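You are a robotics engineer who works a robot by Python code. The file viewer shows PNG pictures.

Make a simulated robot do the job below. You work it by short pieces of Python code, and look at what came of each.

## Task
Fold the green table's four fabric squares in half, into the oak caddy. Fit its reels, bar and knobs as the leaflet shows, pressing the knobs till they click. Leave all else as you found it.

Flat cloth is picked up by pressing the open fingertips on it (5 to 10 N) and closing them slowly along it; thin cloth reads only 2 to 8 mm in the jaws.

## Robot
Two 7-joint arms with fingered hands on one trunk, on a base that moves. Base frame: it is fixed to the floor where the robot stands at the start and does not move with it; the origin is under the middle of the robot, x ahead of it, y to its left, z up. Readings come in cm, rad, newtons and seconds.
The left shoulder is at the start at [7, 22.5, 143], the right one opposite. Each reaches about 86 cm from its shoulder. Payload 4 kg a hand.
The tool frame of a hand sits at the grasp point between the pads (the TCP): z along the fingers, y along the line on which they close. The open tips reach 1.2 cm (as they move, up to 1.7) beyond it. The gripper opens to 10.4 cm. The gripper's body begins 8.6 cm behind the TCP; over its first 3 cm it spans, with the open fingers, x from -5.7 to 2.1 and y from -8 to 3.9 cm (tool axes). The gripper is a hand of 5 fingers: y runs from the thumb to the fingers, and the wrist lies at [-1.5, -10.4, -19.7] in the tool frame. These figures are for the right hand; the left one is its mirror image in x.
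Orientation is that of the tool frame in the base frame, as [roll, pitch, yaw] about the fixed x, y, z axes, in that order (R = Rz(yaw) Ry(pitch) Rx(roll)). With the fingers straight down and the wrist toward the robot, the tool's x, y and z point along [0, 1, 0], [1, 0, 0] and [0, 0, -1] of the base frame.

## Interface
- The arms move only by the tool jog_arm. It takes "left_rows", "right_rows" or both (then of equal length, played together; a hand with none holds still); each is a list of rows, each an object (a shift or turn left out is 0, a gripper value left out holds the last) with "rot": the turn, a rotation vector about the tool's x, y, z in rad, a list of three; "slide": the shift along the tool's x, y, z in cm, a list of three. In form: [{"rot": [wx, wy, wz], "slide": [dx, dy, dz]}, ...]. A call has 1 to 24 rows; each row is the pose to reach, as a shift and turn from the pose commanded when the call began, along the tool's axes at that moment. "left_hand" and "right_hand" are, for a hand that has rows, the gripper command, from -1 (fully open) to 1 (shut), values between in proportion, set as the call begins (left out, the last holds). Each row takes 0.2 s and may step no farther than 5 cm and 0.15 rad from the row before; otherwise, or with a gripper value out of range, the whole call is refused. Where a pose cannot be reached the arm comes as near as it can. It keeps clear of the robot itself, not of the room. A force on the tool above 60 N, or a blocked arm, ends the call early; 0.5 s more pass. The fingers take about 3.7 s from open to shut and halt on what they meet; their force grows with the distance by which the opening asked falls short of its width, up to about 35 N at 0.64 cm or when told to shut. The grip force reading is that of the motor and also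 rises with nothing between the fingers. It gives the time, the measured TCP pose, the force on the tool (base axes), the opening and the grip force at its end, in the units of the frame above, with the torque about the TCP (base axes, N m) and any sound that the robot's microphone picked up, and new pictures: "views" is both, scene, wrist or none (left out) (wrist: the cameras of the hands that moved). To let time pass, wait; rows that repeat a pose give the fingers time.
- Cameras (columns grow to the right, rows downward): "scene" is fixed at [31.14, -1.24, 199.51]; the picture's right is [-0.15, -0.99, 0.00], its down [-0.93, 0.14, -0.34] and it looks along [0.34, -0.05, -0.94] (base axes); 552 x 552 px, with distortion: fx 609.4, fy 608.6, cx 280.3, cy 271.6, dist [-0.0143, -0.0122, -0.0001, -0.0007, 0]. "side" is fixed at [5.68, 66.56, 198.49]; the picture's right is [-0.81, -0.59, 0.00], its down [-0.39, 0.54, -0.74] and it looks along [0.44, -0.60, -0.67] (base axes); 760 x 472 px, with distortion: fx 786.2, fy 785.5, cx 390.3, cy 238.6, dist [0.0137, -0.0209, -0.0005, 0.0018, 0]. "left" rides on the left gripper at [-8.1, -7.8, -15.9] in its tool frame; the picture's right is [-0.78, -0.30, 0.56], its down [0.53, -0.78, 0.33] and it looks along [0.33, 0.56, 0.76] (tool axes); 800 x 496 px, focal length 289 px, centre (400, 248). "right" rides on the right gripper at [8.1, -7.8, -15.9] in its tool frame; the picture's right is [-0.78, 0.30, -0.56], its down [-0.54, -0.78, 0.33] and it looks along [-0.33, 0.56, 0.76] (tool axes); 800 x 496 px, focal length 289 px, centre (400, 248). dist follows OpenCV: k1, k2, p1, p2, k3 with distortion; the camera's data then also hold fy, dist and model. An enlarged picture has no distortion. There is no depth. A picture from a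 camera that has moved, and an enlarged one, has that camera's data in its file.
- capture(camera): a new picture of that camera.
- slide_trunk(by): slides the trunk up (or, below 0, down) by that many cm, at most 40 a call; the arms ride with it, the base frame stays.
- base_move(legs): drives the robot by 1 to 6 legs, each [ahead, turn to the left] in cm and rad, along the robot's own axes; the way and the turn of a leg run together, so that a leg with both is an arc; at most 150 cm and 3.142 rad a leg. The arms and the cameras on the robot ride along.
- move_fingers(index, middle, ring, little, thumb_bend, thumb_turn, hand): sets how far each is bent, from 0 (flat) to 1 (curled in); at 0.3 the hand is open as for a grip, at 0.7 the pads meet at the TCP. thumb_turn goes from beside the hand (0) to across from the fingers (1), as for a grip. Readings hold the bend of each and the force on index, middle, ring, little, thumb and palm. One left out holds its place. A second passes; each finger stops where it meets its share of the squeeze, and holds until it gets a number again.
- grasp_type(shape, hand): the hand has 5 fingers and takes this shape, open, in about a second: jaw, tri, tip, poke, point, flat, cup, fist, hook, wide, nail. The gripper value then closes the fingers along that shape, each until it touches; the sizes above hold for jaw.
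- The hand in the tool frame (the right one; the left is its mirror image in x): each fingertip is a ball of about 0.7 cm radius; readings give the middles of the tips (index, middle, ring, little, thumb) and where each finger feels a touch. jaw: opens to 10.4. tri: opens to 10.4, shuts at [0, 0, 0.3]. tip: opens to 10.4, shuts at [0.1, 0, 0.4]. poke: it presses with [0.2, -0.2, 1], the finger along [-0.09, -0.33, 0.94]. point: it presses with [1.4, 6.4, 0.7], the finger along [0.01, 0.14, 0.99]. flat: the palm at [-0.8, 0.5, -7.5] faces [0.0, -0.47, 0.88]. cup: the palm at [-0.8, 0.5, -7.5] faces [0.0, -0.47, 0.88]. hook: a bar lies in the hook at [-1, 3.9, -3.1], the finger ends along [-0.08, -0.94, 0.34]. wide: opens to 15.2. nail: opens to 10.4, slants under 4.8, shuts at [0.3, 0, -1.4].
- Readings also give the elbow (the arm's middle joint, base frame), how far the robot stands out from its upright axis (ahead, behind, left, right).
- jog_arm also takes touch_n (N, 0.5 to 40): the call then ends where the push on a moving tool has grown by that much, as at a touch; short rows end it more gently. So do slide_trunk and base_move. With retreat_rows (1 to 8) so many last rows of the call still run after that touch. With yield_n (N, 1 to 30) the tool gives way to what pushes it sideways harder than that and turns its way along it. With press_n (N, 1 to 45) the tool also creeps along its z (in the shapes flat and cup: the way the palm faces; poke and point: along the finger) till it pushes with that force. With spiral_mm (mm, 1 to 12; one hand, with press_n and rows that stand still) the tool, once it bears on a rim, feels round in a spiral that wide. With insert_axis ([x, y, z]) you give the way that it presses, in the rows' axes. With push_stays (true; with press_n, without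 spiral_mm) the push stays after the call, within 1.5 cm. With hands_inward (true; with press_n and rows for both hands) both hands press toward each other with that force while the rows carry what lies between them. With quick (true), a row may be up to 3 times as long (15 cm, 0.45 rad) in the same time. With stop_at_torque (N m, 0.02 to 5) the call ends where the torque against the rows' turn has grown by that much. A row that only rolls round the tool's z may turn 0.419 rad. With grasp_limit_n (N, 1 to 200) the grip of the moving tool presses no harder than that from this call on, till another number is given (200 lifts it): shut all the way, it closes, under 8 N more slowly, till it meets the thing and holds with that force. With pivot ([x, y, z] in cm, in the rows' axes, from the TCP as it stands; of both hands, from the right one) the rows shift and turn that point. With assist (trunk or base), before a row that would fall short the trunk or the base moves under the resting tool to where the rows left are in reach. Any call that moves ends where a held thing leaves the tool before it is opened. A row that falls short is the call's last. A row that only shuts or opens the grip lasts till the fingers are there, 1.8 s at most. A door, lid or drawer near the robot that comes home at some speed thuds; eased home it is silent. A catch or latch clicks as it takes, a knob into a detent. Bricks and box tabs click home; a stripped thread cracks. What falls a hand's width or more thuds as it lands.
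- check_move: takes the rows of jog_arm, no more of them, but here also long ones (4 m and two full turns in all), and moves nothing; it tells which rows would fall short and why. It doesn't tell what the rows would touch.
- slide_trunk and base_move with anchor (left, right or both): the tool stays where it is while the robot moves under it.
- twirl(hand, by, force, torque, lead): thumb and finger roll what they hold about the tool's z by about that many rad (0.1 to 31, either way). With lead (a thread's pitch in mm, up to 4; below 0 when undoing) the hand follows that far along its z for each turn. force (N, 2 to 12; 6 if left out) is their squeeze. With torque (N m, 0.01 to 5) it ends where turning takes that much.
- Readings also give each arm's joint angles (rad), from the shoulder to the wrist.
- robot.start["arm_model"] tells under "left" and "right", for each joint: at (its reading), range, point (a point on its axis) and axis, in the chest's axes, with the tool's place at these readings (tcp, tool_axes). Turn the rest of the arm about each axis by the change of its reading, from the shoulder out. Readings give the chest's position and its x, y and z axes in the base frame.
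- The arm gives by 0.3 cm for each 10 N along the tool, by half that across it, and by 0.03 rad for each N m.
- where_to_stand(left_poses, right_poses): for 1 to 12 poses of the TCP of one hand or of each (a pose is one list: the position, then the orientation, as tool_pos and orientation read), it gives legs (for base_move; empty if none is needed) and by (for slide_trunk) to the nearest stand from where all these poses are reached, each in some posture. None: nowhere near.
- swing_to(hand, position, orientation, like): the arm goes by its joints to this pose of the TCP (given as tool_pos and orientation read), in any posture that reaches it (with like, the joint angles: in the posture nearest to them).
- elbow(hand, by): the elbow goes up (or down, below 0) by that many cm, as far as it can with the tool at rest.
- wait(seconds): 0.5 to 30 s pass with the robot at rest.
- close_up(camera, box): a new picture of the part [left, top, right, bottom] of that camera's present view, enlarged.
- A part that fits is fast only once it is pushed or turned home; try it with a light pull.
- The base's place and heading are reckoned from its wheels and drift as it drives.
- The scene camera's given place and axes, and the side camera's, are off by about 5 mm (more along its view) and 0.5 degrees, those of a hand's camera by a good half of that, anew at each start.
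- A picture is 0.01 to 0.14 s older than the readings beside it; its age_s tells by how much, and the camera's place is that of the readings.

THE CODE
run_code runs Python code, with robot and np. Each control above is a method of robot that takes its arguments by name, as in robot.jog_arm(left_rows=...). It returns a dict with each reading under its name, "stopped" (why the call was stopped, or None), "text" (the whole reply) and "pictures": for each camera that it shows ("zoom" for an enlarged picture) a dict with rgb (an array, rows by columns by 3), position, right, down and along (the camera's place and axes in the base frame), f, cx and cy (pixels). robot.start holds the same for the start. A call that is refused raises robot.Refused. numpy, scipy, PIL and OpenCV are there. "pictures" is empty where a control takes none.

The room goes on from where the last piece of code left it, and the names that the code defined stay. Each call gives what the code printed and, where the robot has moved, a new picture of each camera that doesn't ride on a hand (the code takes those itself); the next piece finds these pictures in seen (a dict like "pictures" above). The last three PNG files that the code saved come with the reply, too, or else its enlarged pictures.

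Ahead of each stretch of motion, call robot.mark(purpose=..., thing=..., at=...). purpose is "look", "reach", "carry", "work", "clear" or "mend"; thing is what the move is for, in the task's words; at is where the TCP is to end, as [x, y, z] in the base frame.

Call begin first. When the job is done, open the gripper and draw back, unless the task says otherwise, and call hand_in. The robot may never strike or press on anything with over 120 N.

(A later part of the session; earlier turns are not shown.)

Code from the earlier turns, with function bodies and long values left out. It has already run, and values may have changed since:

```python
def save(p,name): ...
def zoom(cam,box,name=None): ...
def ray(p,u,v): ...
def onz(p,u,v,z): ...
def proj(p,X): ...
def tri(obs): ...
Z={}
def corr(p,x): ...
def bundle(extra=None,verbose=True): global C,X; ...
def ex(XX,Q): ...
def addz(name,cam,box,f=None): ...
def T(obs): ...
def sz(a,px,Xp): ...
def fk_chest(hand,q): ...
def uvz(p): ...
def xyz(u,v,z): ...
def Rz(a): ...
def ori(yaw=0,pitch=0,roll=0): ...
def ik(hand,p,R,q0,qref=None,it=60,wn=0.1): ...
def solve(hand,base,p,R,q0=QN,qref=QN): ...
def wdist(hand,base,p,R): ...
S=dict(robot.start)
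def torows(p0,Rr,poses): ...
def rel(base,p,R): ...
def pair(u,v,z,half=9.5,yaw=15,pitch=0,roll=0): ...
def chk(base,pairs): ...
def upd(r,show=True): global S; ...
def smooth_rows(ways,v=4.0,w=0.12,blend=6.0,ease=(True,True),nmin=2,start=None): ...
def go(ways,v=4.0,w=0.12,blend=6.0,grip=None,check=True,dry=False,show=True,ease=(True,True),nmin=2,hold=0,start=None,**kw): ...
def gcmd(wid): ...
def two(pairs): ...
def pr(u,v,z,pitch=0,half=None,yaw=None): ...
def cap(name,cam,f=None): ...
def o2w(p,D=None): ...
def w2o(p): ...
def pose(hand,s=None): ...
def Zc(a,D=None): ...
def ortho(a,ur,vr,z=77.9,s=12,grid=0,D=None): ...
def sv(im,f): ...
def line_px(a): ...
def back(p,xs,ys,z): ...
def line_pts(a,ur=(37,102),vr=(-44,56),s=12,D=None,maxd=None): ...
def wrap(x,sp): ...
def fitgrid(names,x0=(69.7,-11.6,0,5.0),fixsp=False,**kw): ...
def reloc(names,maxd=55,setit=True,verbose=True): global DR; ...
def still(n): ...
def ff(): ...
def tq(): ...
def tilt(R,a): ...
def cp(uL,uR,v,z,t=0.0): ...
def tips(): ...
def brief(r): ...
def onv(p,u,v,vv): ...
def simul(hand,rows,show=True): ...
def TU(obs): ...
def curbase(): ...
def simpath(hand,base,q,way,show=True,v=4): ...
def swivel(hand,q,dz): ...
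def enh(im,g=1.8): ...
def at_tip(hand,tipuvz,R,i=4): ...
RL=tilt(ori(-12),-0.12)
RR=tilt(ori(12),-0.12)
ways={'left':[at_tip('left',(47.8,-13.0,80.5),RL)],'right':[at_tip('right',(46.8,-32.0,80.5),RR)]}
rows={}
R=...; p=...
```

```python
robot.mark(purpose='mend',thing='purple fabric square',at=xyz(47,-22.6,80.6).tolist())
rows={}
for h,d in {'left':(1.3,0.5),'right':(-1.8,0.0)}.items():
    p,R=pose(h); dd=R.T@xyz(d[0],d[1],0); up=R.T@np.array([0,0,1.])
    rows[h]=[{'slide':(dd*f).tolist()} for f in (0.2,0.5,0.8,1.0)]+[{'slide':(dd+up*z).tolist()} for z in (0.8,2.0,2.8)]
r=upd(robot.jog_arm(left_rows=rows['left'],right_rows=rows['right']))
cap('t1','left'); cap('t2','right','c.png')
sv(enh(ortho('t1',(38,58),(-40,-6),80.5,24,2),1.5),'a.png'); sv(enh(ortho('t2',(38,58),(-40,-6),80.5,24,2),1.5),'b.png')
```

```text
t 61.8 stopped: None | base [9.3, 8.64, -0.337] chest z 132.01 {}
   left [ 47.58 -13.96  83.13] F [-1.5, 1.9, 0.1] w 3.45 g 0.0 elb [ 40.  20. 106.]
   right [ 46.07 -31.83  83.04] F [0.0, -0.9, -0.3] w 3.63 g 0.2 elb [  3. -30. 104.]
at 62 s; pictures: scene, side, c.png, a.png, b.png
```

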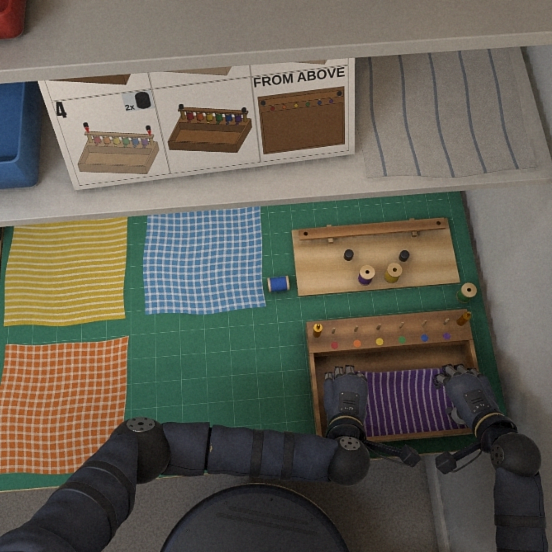

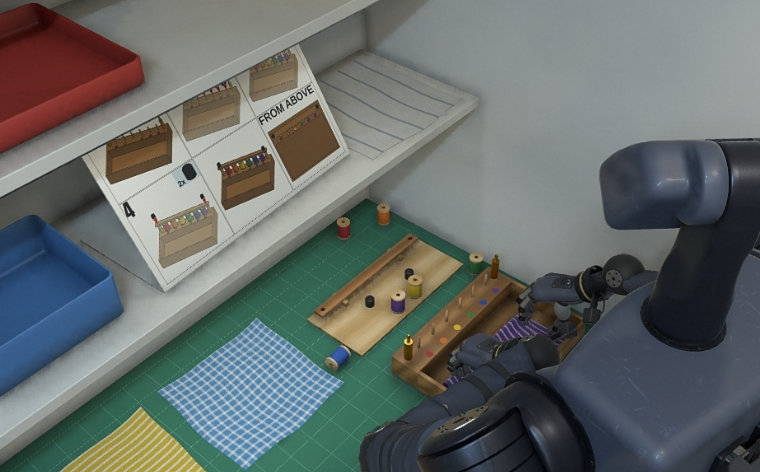

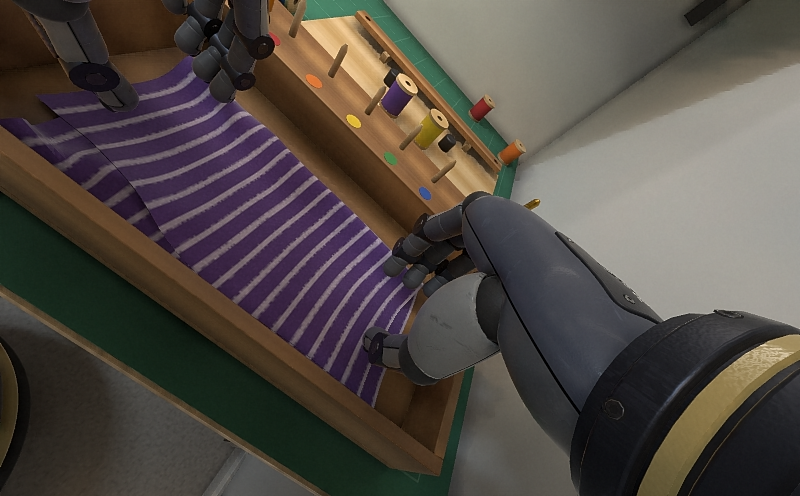

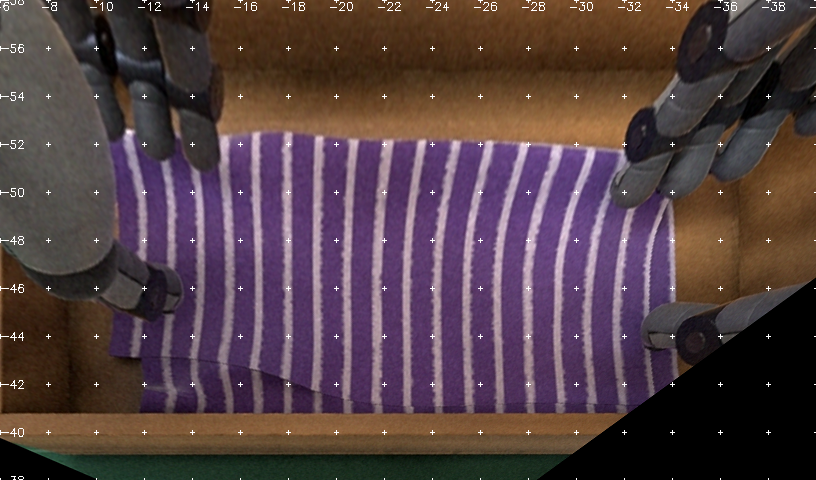

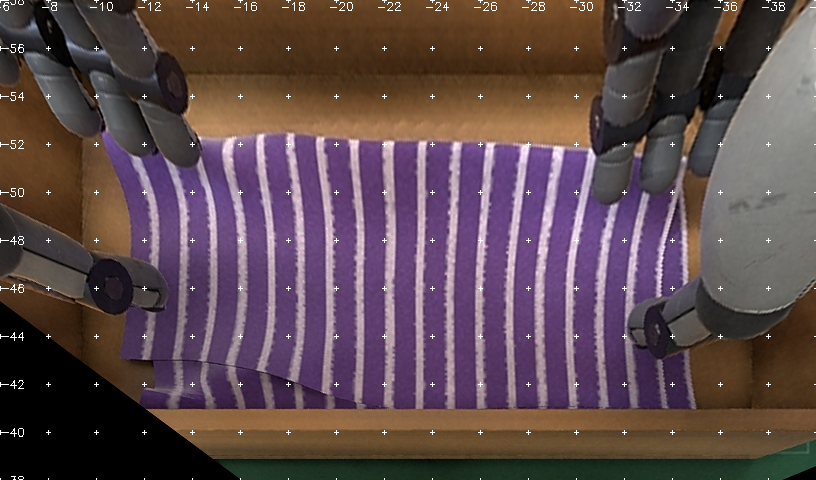

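```python
robot.mark(purpose='mend',thing='purple fabric square',at=xyz(51,-22.6,80.3).tolist())
ways=two([cp(51.0,50.4,-22.6,83.3,-0.03),cp(51.35,50.8,-22.6,80.3,-0.03)])
go(ways,v=1.6,blend=1.0,grip=gcmd(2.6))
r=upd(robot.jog_arm(left_rows=still(7),right_rows=still(7),left_hand=1,right_hand=1,grasp_limit_n=12)); tips()
addz('t3','left',[520,0,800,150],'a.png'); addz('t4','right',[0,0,300,180],'b.png')
```

```text
t 63.7 stopped: None | base [9.3, 8.64, -0.337] chest z 132.04 {}
   left [ 51.34 -13.4   80.39] F [-3.1, 0.8, 2.2] w 2.57 g 0.0 elb [ 40.  20. 106.]
   right [ 50.83 -31.71  80.38] F [-2.7, -0.2, 1.4] w 2.6 g 0.0 elb [ 10. -30. 103.]
t 66.6 stopped: None | base [9.3, 8.64, -0.337] chest z 132.03 {}
   left [ 51.32 -13.5   80.5 ] F [-2.9, -0.5, 4.3] w 0.0 g 11.5 elb [ 40.  20. 106.]
   right [ 50.85 -31.67  80.55] F [-1.7, 0.7, 3.3] w 0.0 g 12.1 elb [ 10. -30. 103.]
   left bend [0.71, 0.7, 0.72, 0.72, 0.32, 1.0] y [-0.08, 0.47, -0.09, 0.09, -0.55] z [0.33, 0.53, 0.1, -1.2, 0.46] ff [0.0, 0.1, 0.0, 0.0, 0.1, 0.0] Fm [-2.74, 0.39, 3.89]
   right bend [0.67, 0.7, 0.72, 0.72, 0.32, 1.0] y [0.87, 0.31, 0.04, 0.2, -0.52] z [0.47, 0.58, 0.13, -1.2, 0.36] ff [0.1, 0.0, 0.1, 0.1, 0.1, 0.0] Fm [-2.1, 0.35, 2.56]
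at 67 s; pictures: scene, side, a.png, b.png
```

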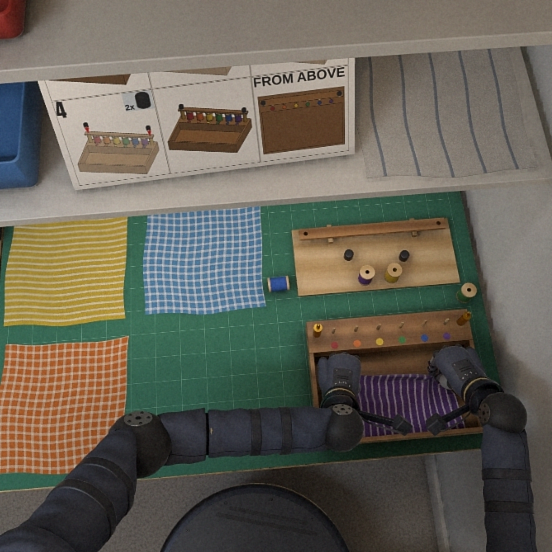

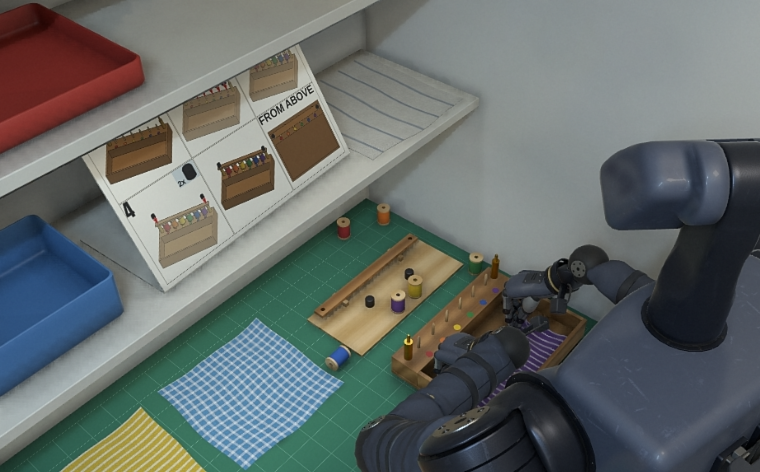

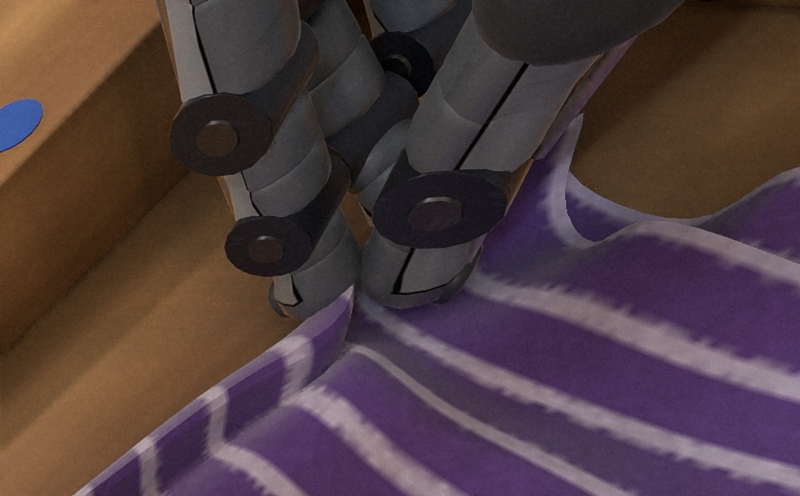

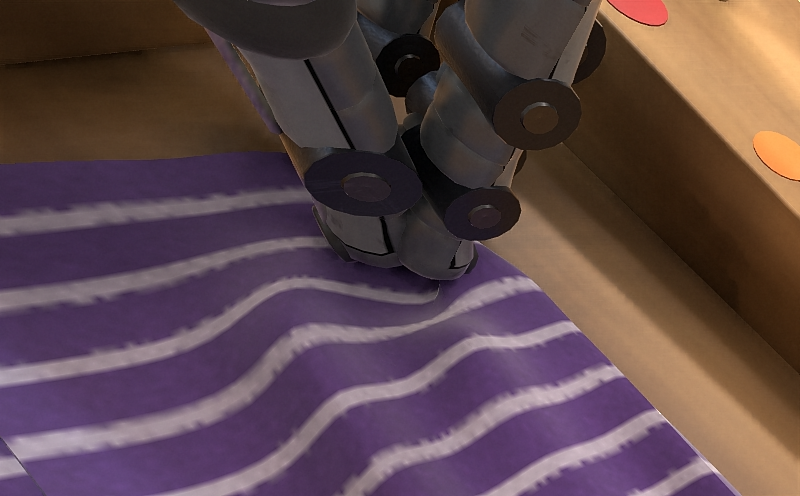

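```python
cap('t1','left'); cap('t2','right')
sv(enh(Z['t1']['rgb'],1.6),'a.png'); sv(enh(Z['t2']['rgb'],1.6),'b.png')
addz('t','scene',[295,310,505,470],'c.png')
```

```text
at 67 s; pictures: a.png, b.png, c.png
```

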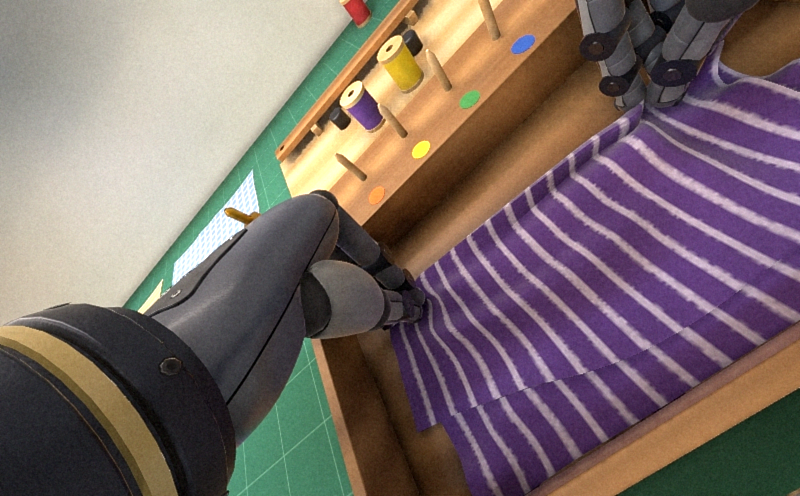

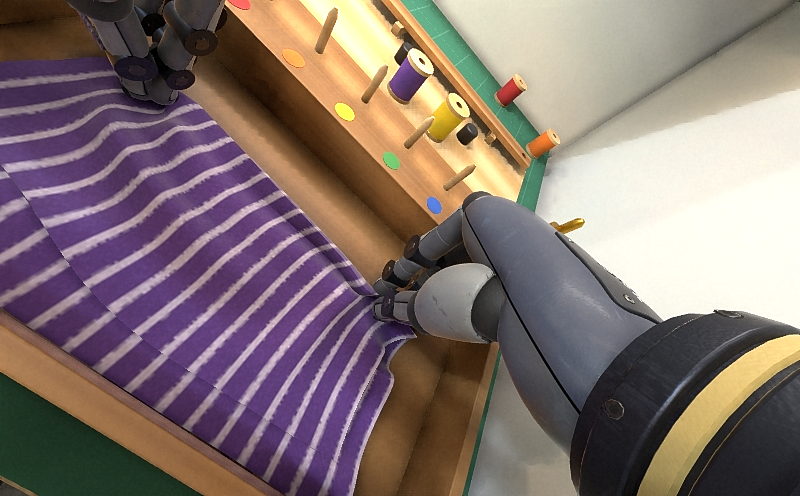

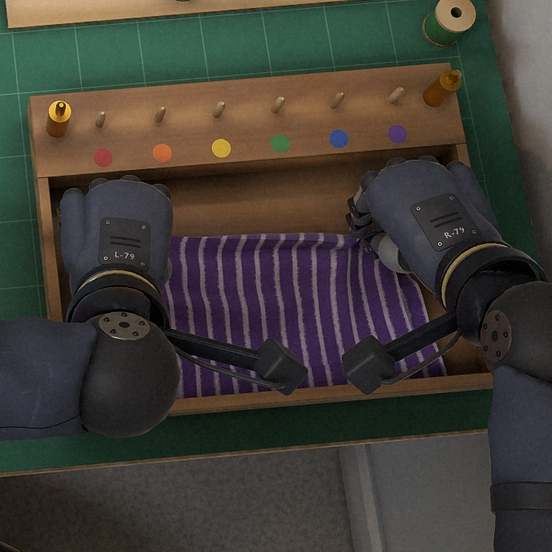

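```python
robot.mark(purpose='mend',thing='purple fabric square',at=xyz(50,-22.6,84.5).tolist())
go(two([cp(50.3,49.8,-22.6,84.3,-0.03)]),v=1.2); tips()
cap('t1','left'); cap('t2','right')
sv(enh(Z['t1']['rgb'],1.6),'a.png'); sv(enh(Z['t2']['rgb'],1.6),'b.png')
```

```text
t 68.3 stopped: None | base [9.3, 8.64, -0.337] chest z 132.06 {}
   left [ 50.43 -13.3   84.08] F [-0.2, 1.6, -1.8] w 0.0 g 2.7 elb [ 41.  21. 107.]
   right [ 49.8  -31.89  84.09] F [-1.0, 1.2, -1.3] w 0.0 g 11.9 elb [  9. -31. 104.]
   left bend [0.7, 0.7, 0.71, 0.71, 0.7, 1.0] y [0.23, 0.43, 0.27, 0.54, -0.59] z [0.45, 0.48, 0.12, -1.21, 0.39] ff [0.0, 0.0, 0.0, 0.1, 0.0, 0.0] Fm [-2.74, 0.39, 3.89]
   right bend [0.66, 0.7, 0.72, 0.72, 0.7, 1.0] y [0.87, 0.21, 0.04, 0.2, -0.4] z [0.47, 0.64, 0.13, -1.2, 0.43] ff [0.0, 0.0, 0.1, 0.0, 0.1, 0.0] Fm [-2.1, 0.35, 2.56]
at 69 s; pictures: scene, side, a.png, b.png
```

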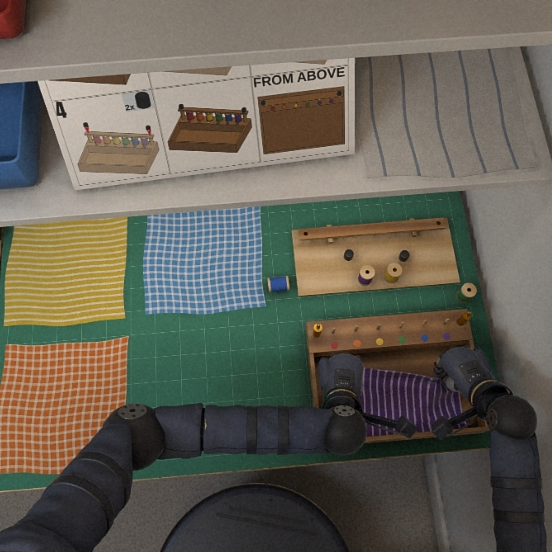

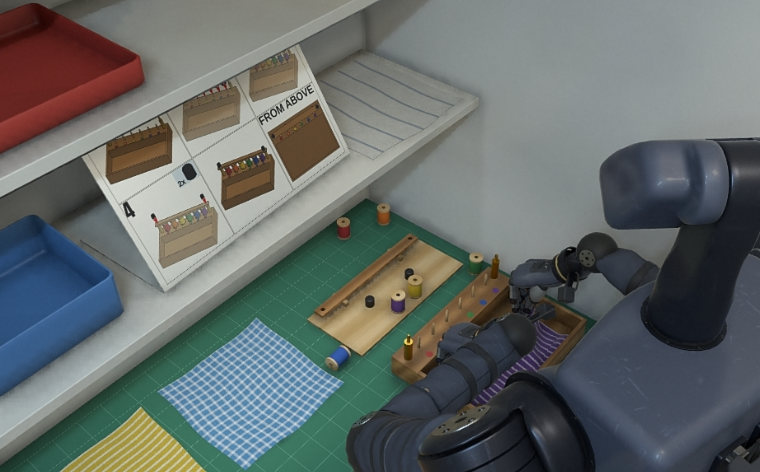

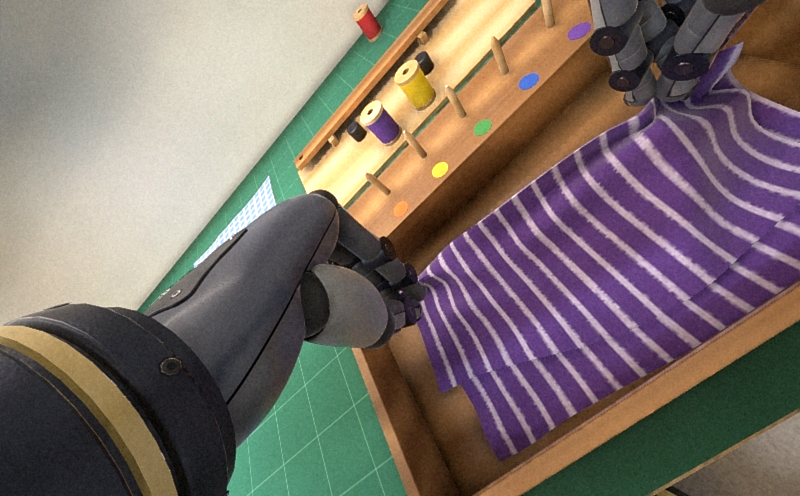

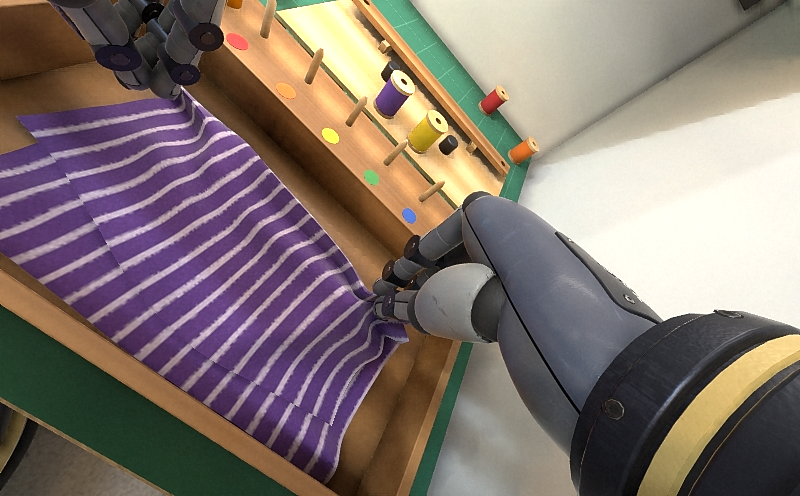

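```python
addz('t3','left',[380,190,560,330],'a.png'); addz('t4','right',[120,50,330,220],'b.png')
sv(enh(Z['t3']['rgb'],1.6),'a.png'); sv(enh(Z['t4']['rgb'],1.6),'b.png')
sv(np.concatenate([enh(ortho(n,(40,58),(-28,-6),80.5,20,2),1.5) for n in('t1','t2')],1),'c.png')
```

```text
at 70 s; pictures: a.png, b.png, c.png
```

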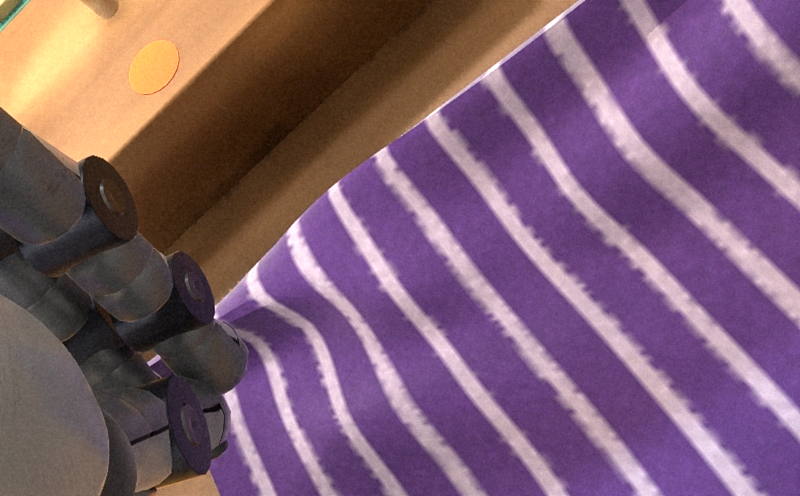

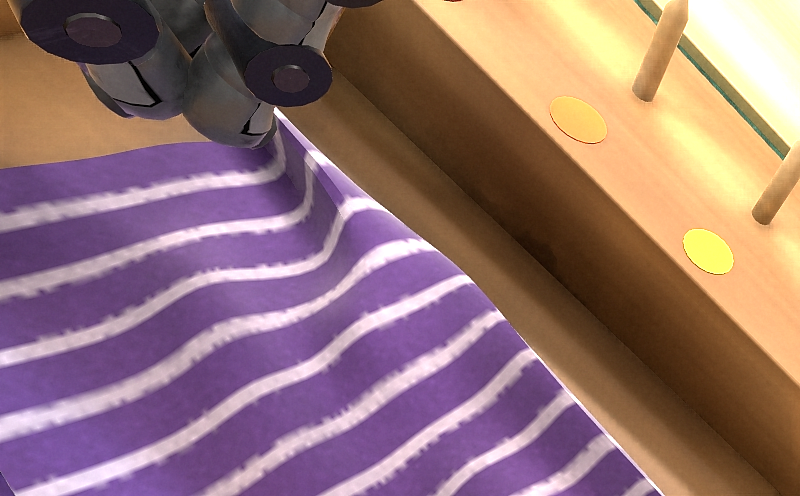

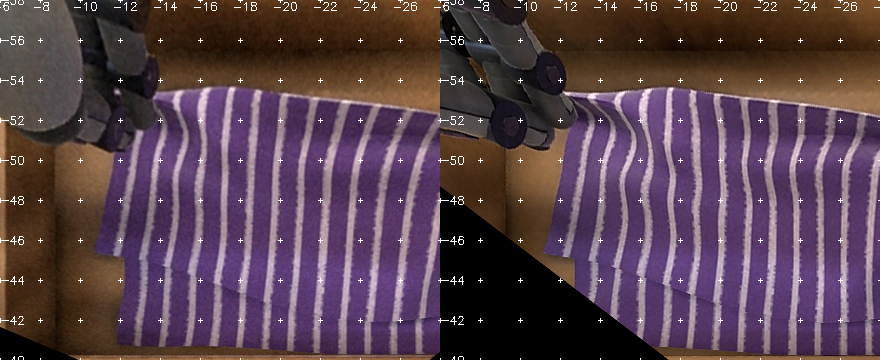

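```python
A=[(153,360),(220,320),(252,268),(293,226),(335,186),(383,151)];B=[(278,112),(315,152),(380,205),(430,246),(470,279),(500,315)]
for a,b in zip(A,B): print(TU([('t3',*a),('t4',*b)]))
print('topL',TU([('t1',441,392),('t2',18,116)]))
```

```text
(array([ 54.4, -11.3,  79.1]), [0.02, 0.02])
(array([ 52.6, -14. ,  81.2]), [0.08, 0.08])
(array([ 53.6, -15. ,  80.3]), [0.04, 0.04])
(array([ 53.7, -16.4,  80.2]), [0.02, 0.02])
(array([ 53.4, -17.7,  80.7]), [0.01, 0.01])
(array([ 52.9, -19. ,  81.3]), [0.01, 0.01])
topL (array([ 45.8, -10.2,  79.2]), [0.0, 0.0])
at 70 s; pictures: none, as the robot has not moved
```

```python
robot.mark(purpose='mend',thing='purple fabric square',at=xyz(50.7,-14.6,80.1).tolist())
th=np.array([0.0,-2.55,0.28])
def tp(uvz_,R,t=th): return xyz(*uvz_)-R@t,R
RA=tilt(ori(-12),-0.3); RC=tilt(ori(-12),0.07)
go({'left':[tp((50.0,-14.0,83.0),RA)]},v=0.5,w=0.05,grip=gcmd(3.6),nmin=7)
go({'left':[tp((50.0,-14.0,79.9),RA),tp((48.1,-14.0,79.9),RA),tp((48.1,-14.0,80.0),RC)]},v=1.0,w=0.1,blend=0.2); tips()
cap('t1','left'); addz('t4','right',[0,0,300,190])
sv(enh(Z['t1']['rgb'],1.6),'a.png'); sv(enh(Z['t4']['rgb'],1.6),'b.png')
```

```text
t 71.5 stopped: None | base [9.3, 8.64, -0.337] chest z 132.06 {}
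   left [ 52.2  -14.45  84.  ] F [-2.1, 1.8, 0.0] w 3.37 g 0.1 elb [ 40.  20. 106.]
   right [ 49.81 -31.87  84.08] F [-1.0, 1.2, -1.2] w 0.0 g 11.7 elb [  9. -31. 104.]
t 74.0 stopped: None | base [9.3, 8.64, -0.337] chest z 132.12 {'left_touch': [[-1.03, 2.56, 1.2], [0.76, 2.29, 1.19], None, None, None]}
   left [ 50.69 -14.61  80.37] F [-1.5, 3.4, 4.6] w 3.56 g 0.0 elb [ 41.  19. 108.]
   right [ 49.78 -31.84  84.09] F [-0.9, 0.9, -1.0] w 0.0 g 12.3 elb [  8. -31. 104.]
   left bend [0.56, 0.56, 0.56, 0.56, 0.57, 1.0] y [2.56, 2.51, 2.65, 2.66, -2.67] z [0.37, 0.39, 0.09, -1.3, 0.28] ff [3.5, 1.3, 0.1, 0.1, 0.0, 0.0] Fm [-2.74, 0.39, 3.89]
   right bend [0.66, 0.7, 0.72, 0.72, 0.7, 1.0] y [0.87, 0.21, 0.04, 0.2, -0.4] z [0.47, 0.64, 0.13, -1.2, 0.43] ff [0.0, 0.0, 0.0, 0.0, 0.0, 0.0] Fm [-2.1, 0.35, 2.56]
at 74 s; pictures: scene, side, a.png, b.png
```

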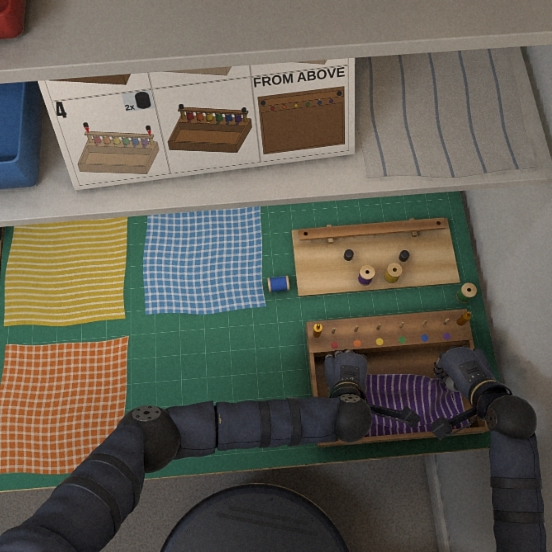

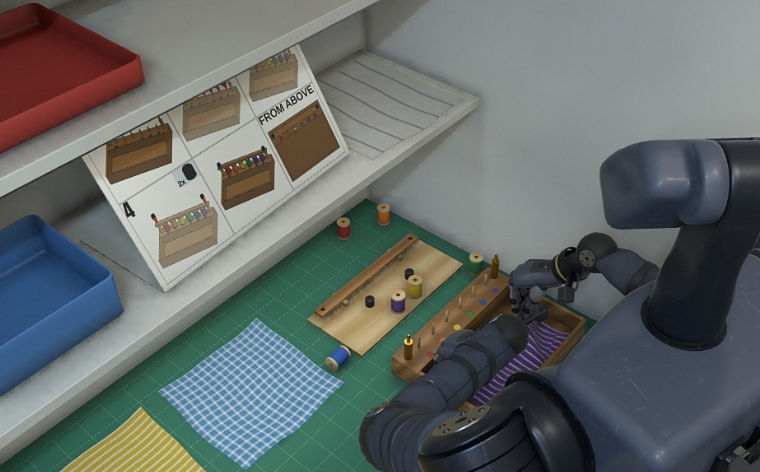

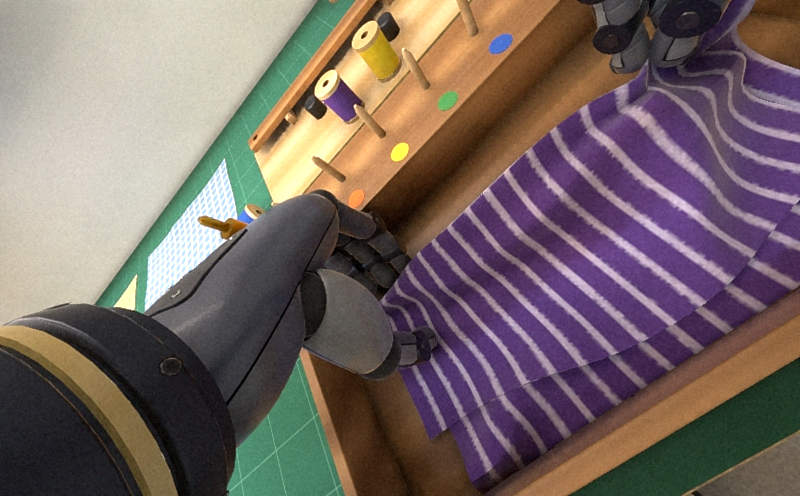

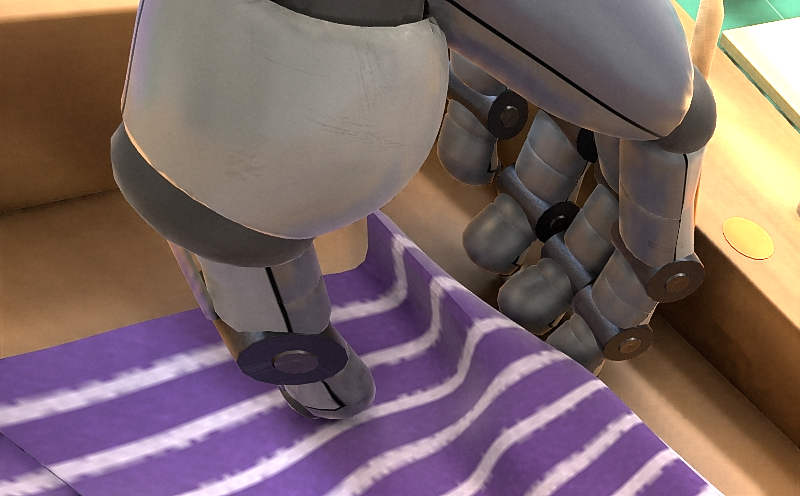

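```python
r=upd(robot.jog_arm(left_rows=[{'rot':[-0.03,0,0],'slide':[0,0,-0.03]}]+[{'rot':[-0.05,0,0],'slide':[0,0,-0.03]}]*9,left_hand=1,grasp_limit_n=12)); tips()
addz('t4','right',[0,0,300,190]); sv(enh(Z['t4']['rgb'],1.6),'b.png')
```

```text
t 76.3 stopped: None | base [9.3, 8.64, -0.337] chest z 132.11 {'left_touch': [[-0.96, 0.9, 1.3], None, None, None, None]}
   left [ 50.68 -14.61  80.31] F [-1.7, 1.5, 4.4] w 0.0 g 12.1 elb [ 41.  19. 107.]
   right [ 49.73 -31.84  84.1 ] F [-0.9, 0.9, -0.9] w 0.0 g 12.5 elb [  8. -31. 104.]
   left bend [0.67, 0.71, 0.72, 0.72, 0.7, 1.0] y [0.59, 0.26, -0.02, 0.19, -0.72] z [0.52, 0.41, -0.08, -1.23, 0.4] ff [2.8, 0.0, 0.0, 0.0, 0.1, 0.1] Fm [-1.13, 1.34, 4.14]
   right bend [0.66, 0.7, 0.72, 0.72, 0.7, 1.0] y [0.87, 0.21, 0.04, 0.2, -0.4] z [0.47, 0.64, 0.13, -1.2, 0.43] ff [0.0, 0.0, 0.0, 0.0, 0.0, 0.0] Fm [-0.89, 0.81, -0.88]
at 76 s; pictures: scene, side, b.png
```

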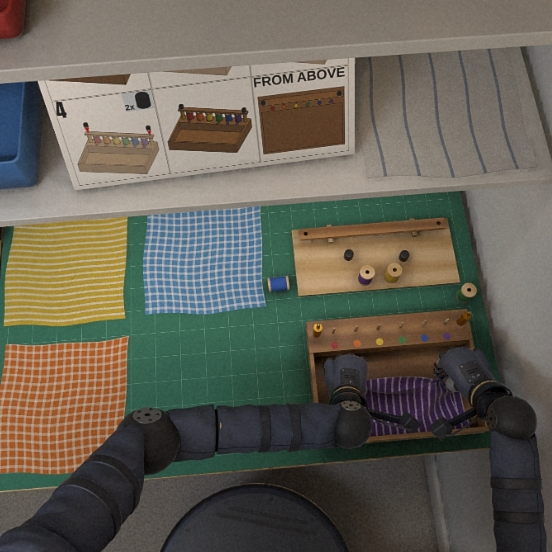

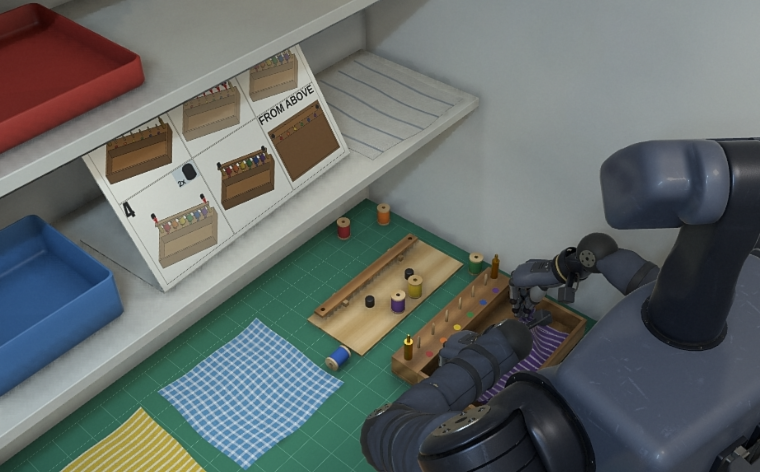

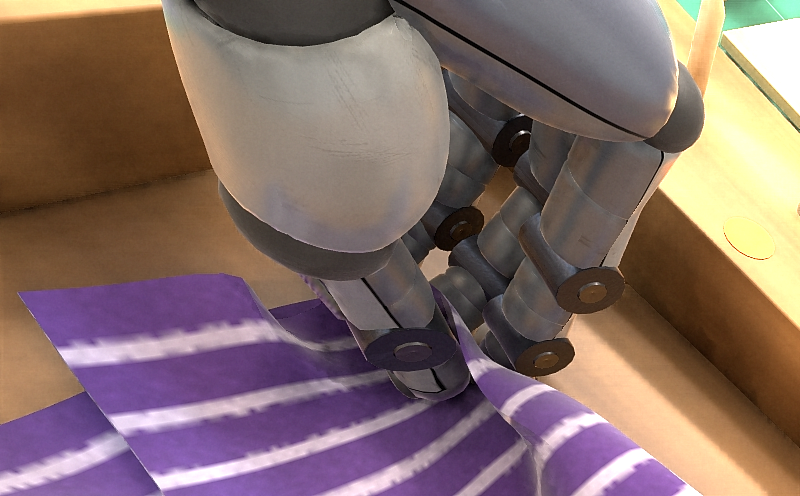

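```python
robot.mark(purpose='mend',thing='purple fabric square',at=xyz(44.5,-23,89.5).tolist())
def cq(L,Rr,yaw=15,pitch=0): return (xyz(*L),ori(-yaw,pitch)),(xyz(*Rr),ori(yaw,pitch))
ways=two([cq((50,-14.3,84),(49.5,-31.9,85.3)),cq((48.5,-14.3,87),(48.3,-31.9,88)),cq((44.5,-14.3,89.0),(44.5,-31.9,90.0))])
go(ways,v=1.5,blend=2)
cap('t1','left'); cap('t2','right')
sv(enh(Z['t1']['rgb'],1.6),'a.png'); sv(enh(Z['t2']['rgb'],1.6),'b.png')
```

```text
t 78.8 stopped: None | base [9.3, 8.64, -0.337] chest z 132.0 {}
   left [ 44.44 -14.25  88.85] F [-1.0, 0.6, -0.1] w 0.0 g 12.2 elb [ 42.  20. 107.]
   right [ 44.53 -31.88  89.98] F [-0.8, 0.3, 0.8] w 0.0 g 12.2 elb [  4. -34. 106.]
at 79 s; pictures: scene, side, a.png, b.png
```

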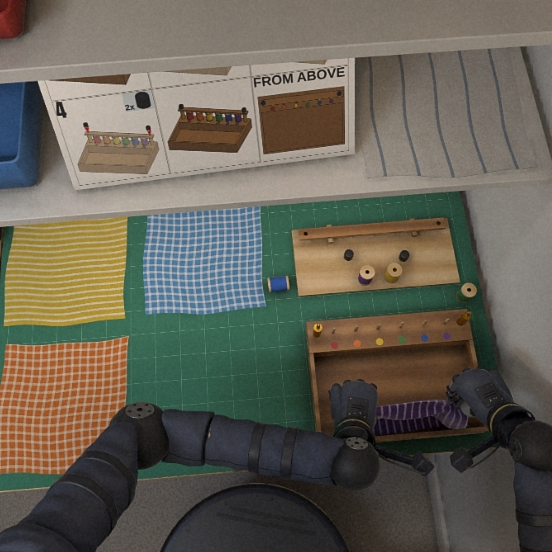

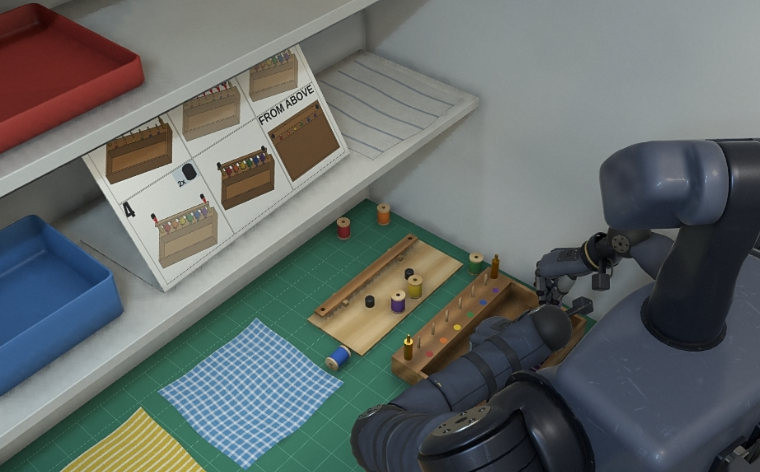

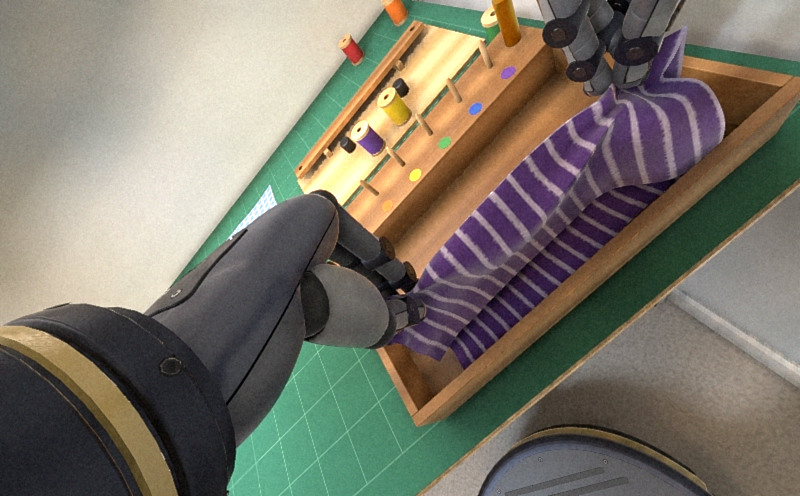

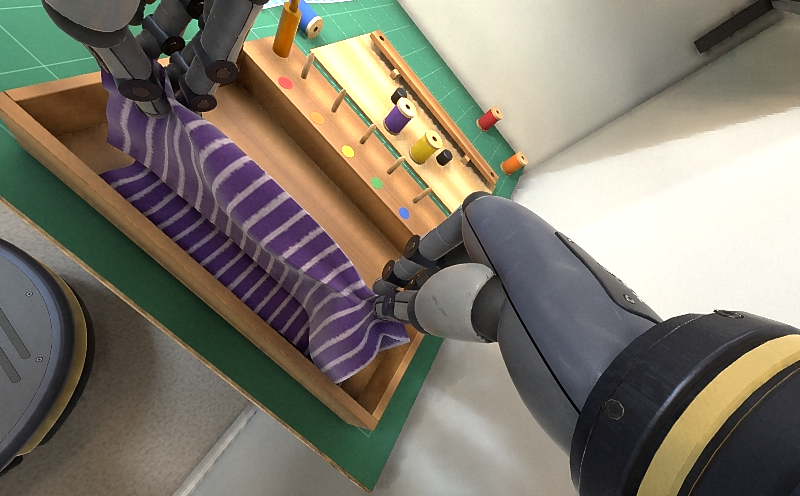

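```python
addz('t3','left',[380,20,760,390]); addz('t4','right',[60,50,440,400])
sv(enh(Z['t3']['rgb'],1.9),'a.png'); sv(enh(Z['t4']['rgb'],1.9),'b.png')
addz('t','scene',[330,370,490,460]); sv(enh(Z['t']['rgb'],1.7),'c.png')
```

```text
at 79 s; pictures: a.png, b.png, c.png
```

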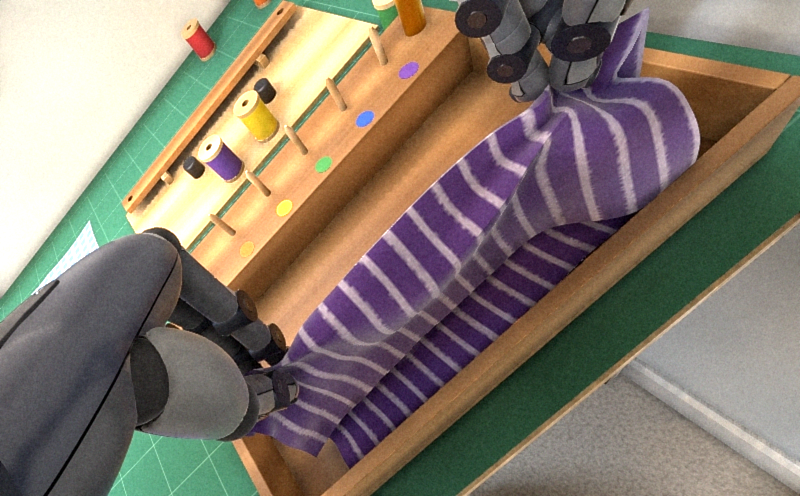

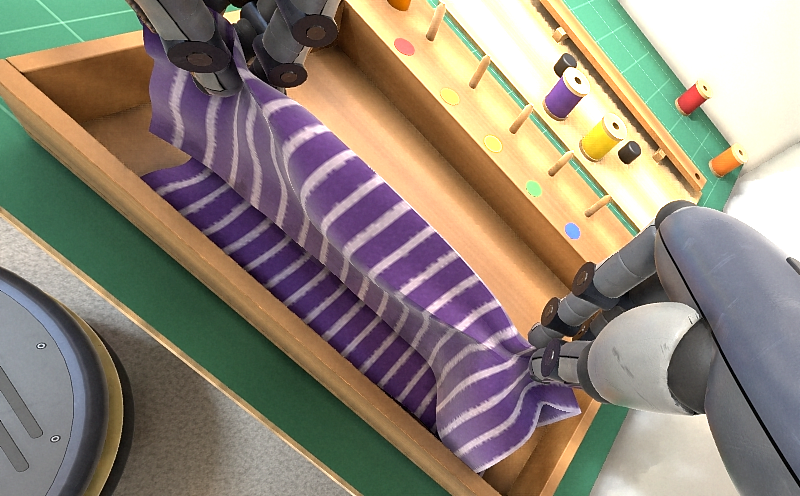

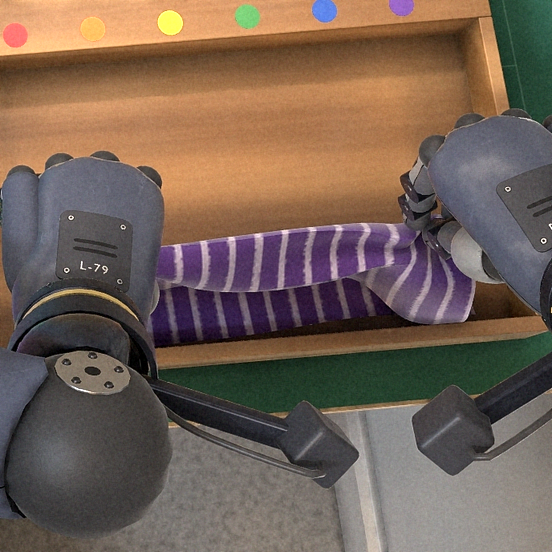

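```python
A=[(316,457),(326,441),(341,424),(355,404),(372,386),(388,371),(405,354),(420,338),(437,321),(455,305)];B=[(149,130),(176,145),(207,166),(232,186),(255,204),(279,226),(302,246),(323,264),(343,281),(362,300)]
for a,b in zip(A,B): print(TU([('t3',*a),('t4',*b)]))
print('R corner',TU([('t4',480,473),('t',466,320)]), TU([('t4',445,440),('t',412,321)]),TU([('t3',698,142),('t4',480,473)]),TU([('t3',632,207),('t4',445,440)]))
print('bottom edge',[uvz(onz(Zc('t'),u,v,79.1)).round(1) for u,v in[(200,342),(280,329),(350,319)]])
print('bottom L',uvz(onz(Zc('t4'),140,176,79.3)),uvz(onz(Zc('t3'),349,468,79.3)))
```

```text
(array([ 42.3, -11.2,  81.8]), [0.02, 0.02])
(array([ 42.6, -12.3,  81.8]), [0.03, 0.03])
(array([ 42.9, -13.5,  81.4]), [0.09, 0.09])
(array([ 43. , -15.1,  81.7]), [0.01, 0.01])
(array([ 42.9, -16.7,  82.4]), [0.01, 0.01])
(array([ 43.2, -17.9,  81.5]), [0.0, 0.0])
(array([ 43.4, -19.3,  81.3]), [0.01, 0.01])
(array([ 43.6, -20.6,  80.9]), [0.03, 0.03])
(array([ 43.6, -22. ,  80.9]), [0.02, 0.02])
(array([ 43.7, -23.4,  80.6]), [0.04, 0.04])
R corner (array([ 40.3, -34.6,  82.8]), [0.03, 0.03]) (array([ 40.7, -32.1,  81.7]), [0.13, 0.13]) (array([ 40. , -33.8,  84.9]), [0.17, 0.17]) (array([ 40.8, -32.3,  81.4]), [0.1, 0.1])
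bottom edge [array([ 40.7, -20.8,  79.1]), array([ 41. , -25.3,  79.1]), array([ 41.2, -29.3,  79.1])]
bottom L [ 41.075 -11.58   79.3  ] [ 41.159 -11.655  79.3  ]
at 79 s; pictures: none, as the robot has not moved
```

```python
robot.mark(purpose='mend',thing='purple fabric square',at=xyz(48.5,-23,82).tolist())
ways=two([cq((42.7,-14.6,88.0),(43.3,-32.1,89.2)),cq((42.7,-14.6,86.2),(43.3,-32.1,87.8)),cq((46.7,-14.6,82.6),(48.9,-32.1,82.8))])
go(ways,v=1.0,blend=0.6)
cap('t1','left'); cap('t2','right')
sv(enh(Z['t1']['rgb'],1.6),'a.png'); sv(enh(Z['t2']['rgb'],1.6),'b.png')
addz('t','scene',[320,340,490,460]); sv(enh(ortho('t',(38,58),(-40,-6),79.3,24,2),1.7),'c.png')
```

```text
t 82.1 stopped: None | base [9.3, 8.64, -0.337] chest z 132.01 {}
   left [ 46.76 -14.63  82.56] F [-2.3, 1.7, 1.1] w 0.0 g 12.5 elb [ 41.  20. 107.]
   right [ 48.91 -32.06  82.83] F [-2.0, -0.3, 1.5] w 0.0 g 11.9 elb [  8. -32. 104.]
at 82 s; pictures: scene, side, a.png, b.png, c.png
```

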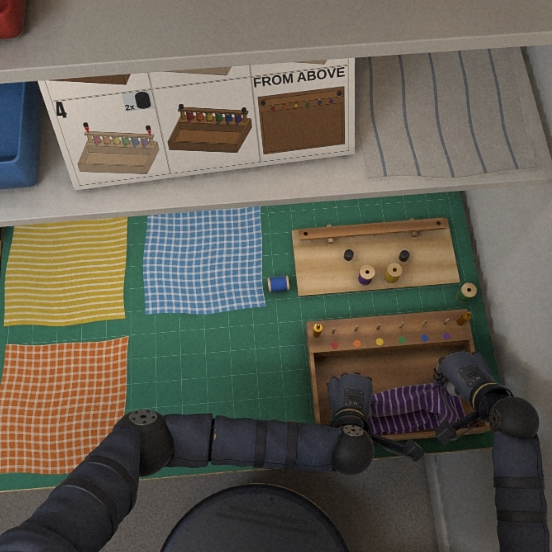

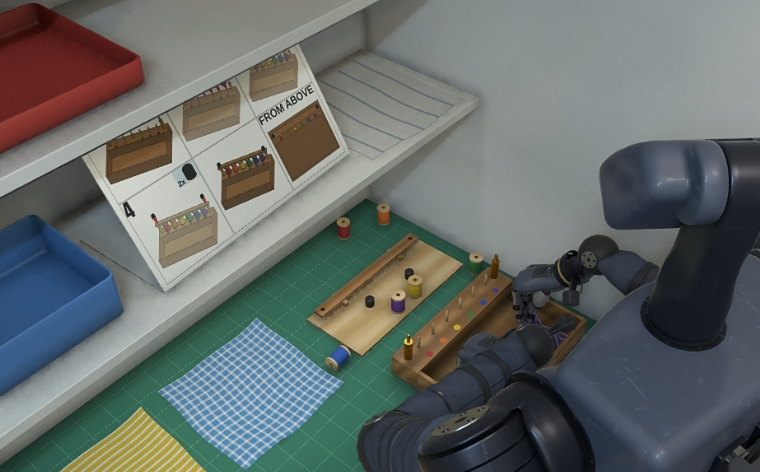

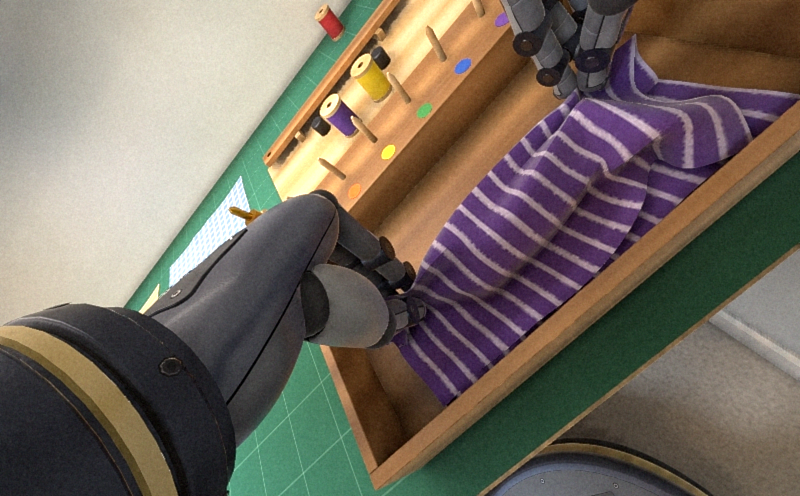

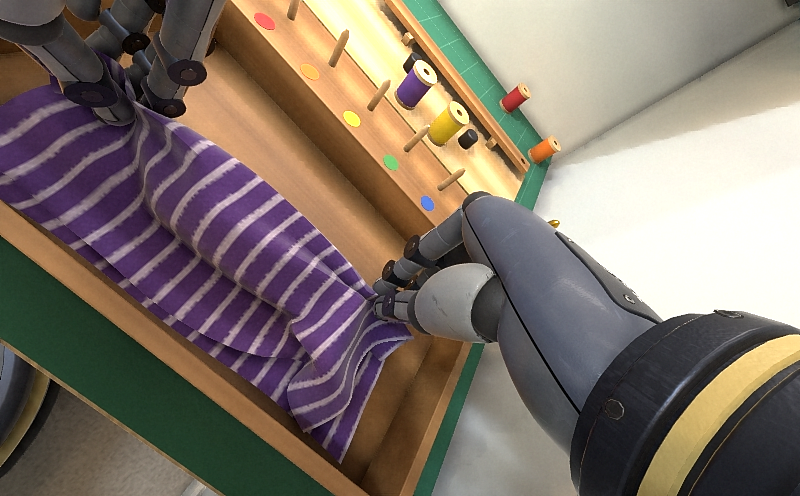

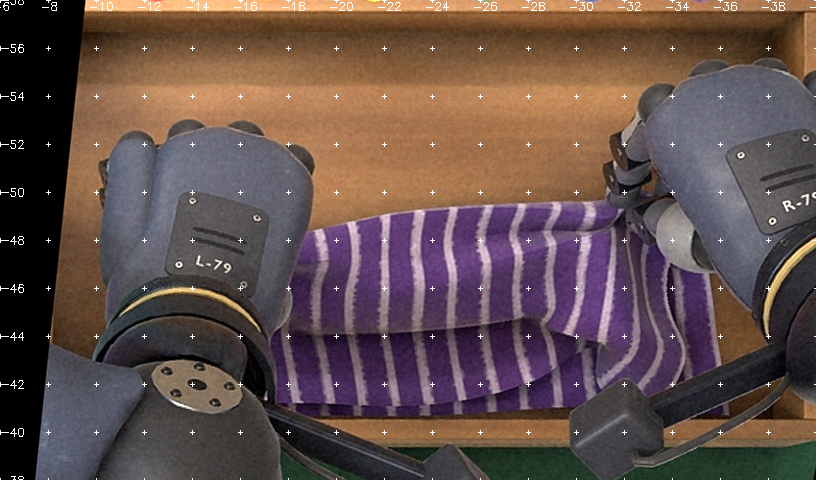

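```python
def look_tray(g=1.6):
    cap('t1','left'); cap('t2','right')
    sv(enh(Z['t1']['rgb'],g),'a.png'); sv(enh(Z['t2']['rgb'],g),'b.png')
    addz('t','scene',[305,330,495,460]); sv(enh(ortho('t',(38,58),(-40,-6),79.3,24,2),g),'c.png')
go(two([cq((48.7,-13.9,82.4),(51.5,-32.6,82.6))]),v=0.8); look_tray()
```

```text
t 83.7 stopped: None | base [9.3, 8.64, -0.337] chest z 131.96 {}
   left [ 48.72 -14.03  82.47] F [-2.7, -5.2, -1.5] w 0.0 g 12.2 elb [ 42.  21. 107.]
   right [ 51.5  -32.44  82.54] F [-2.5, 6.0, 0.6] w 0.0 g 12.2 elb [ 11. -31. 104.]
at 84 s; pictures: scene, side, a.png, b.png, c.png
```

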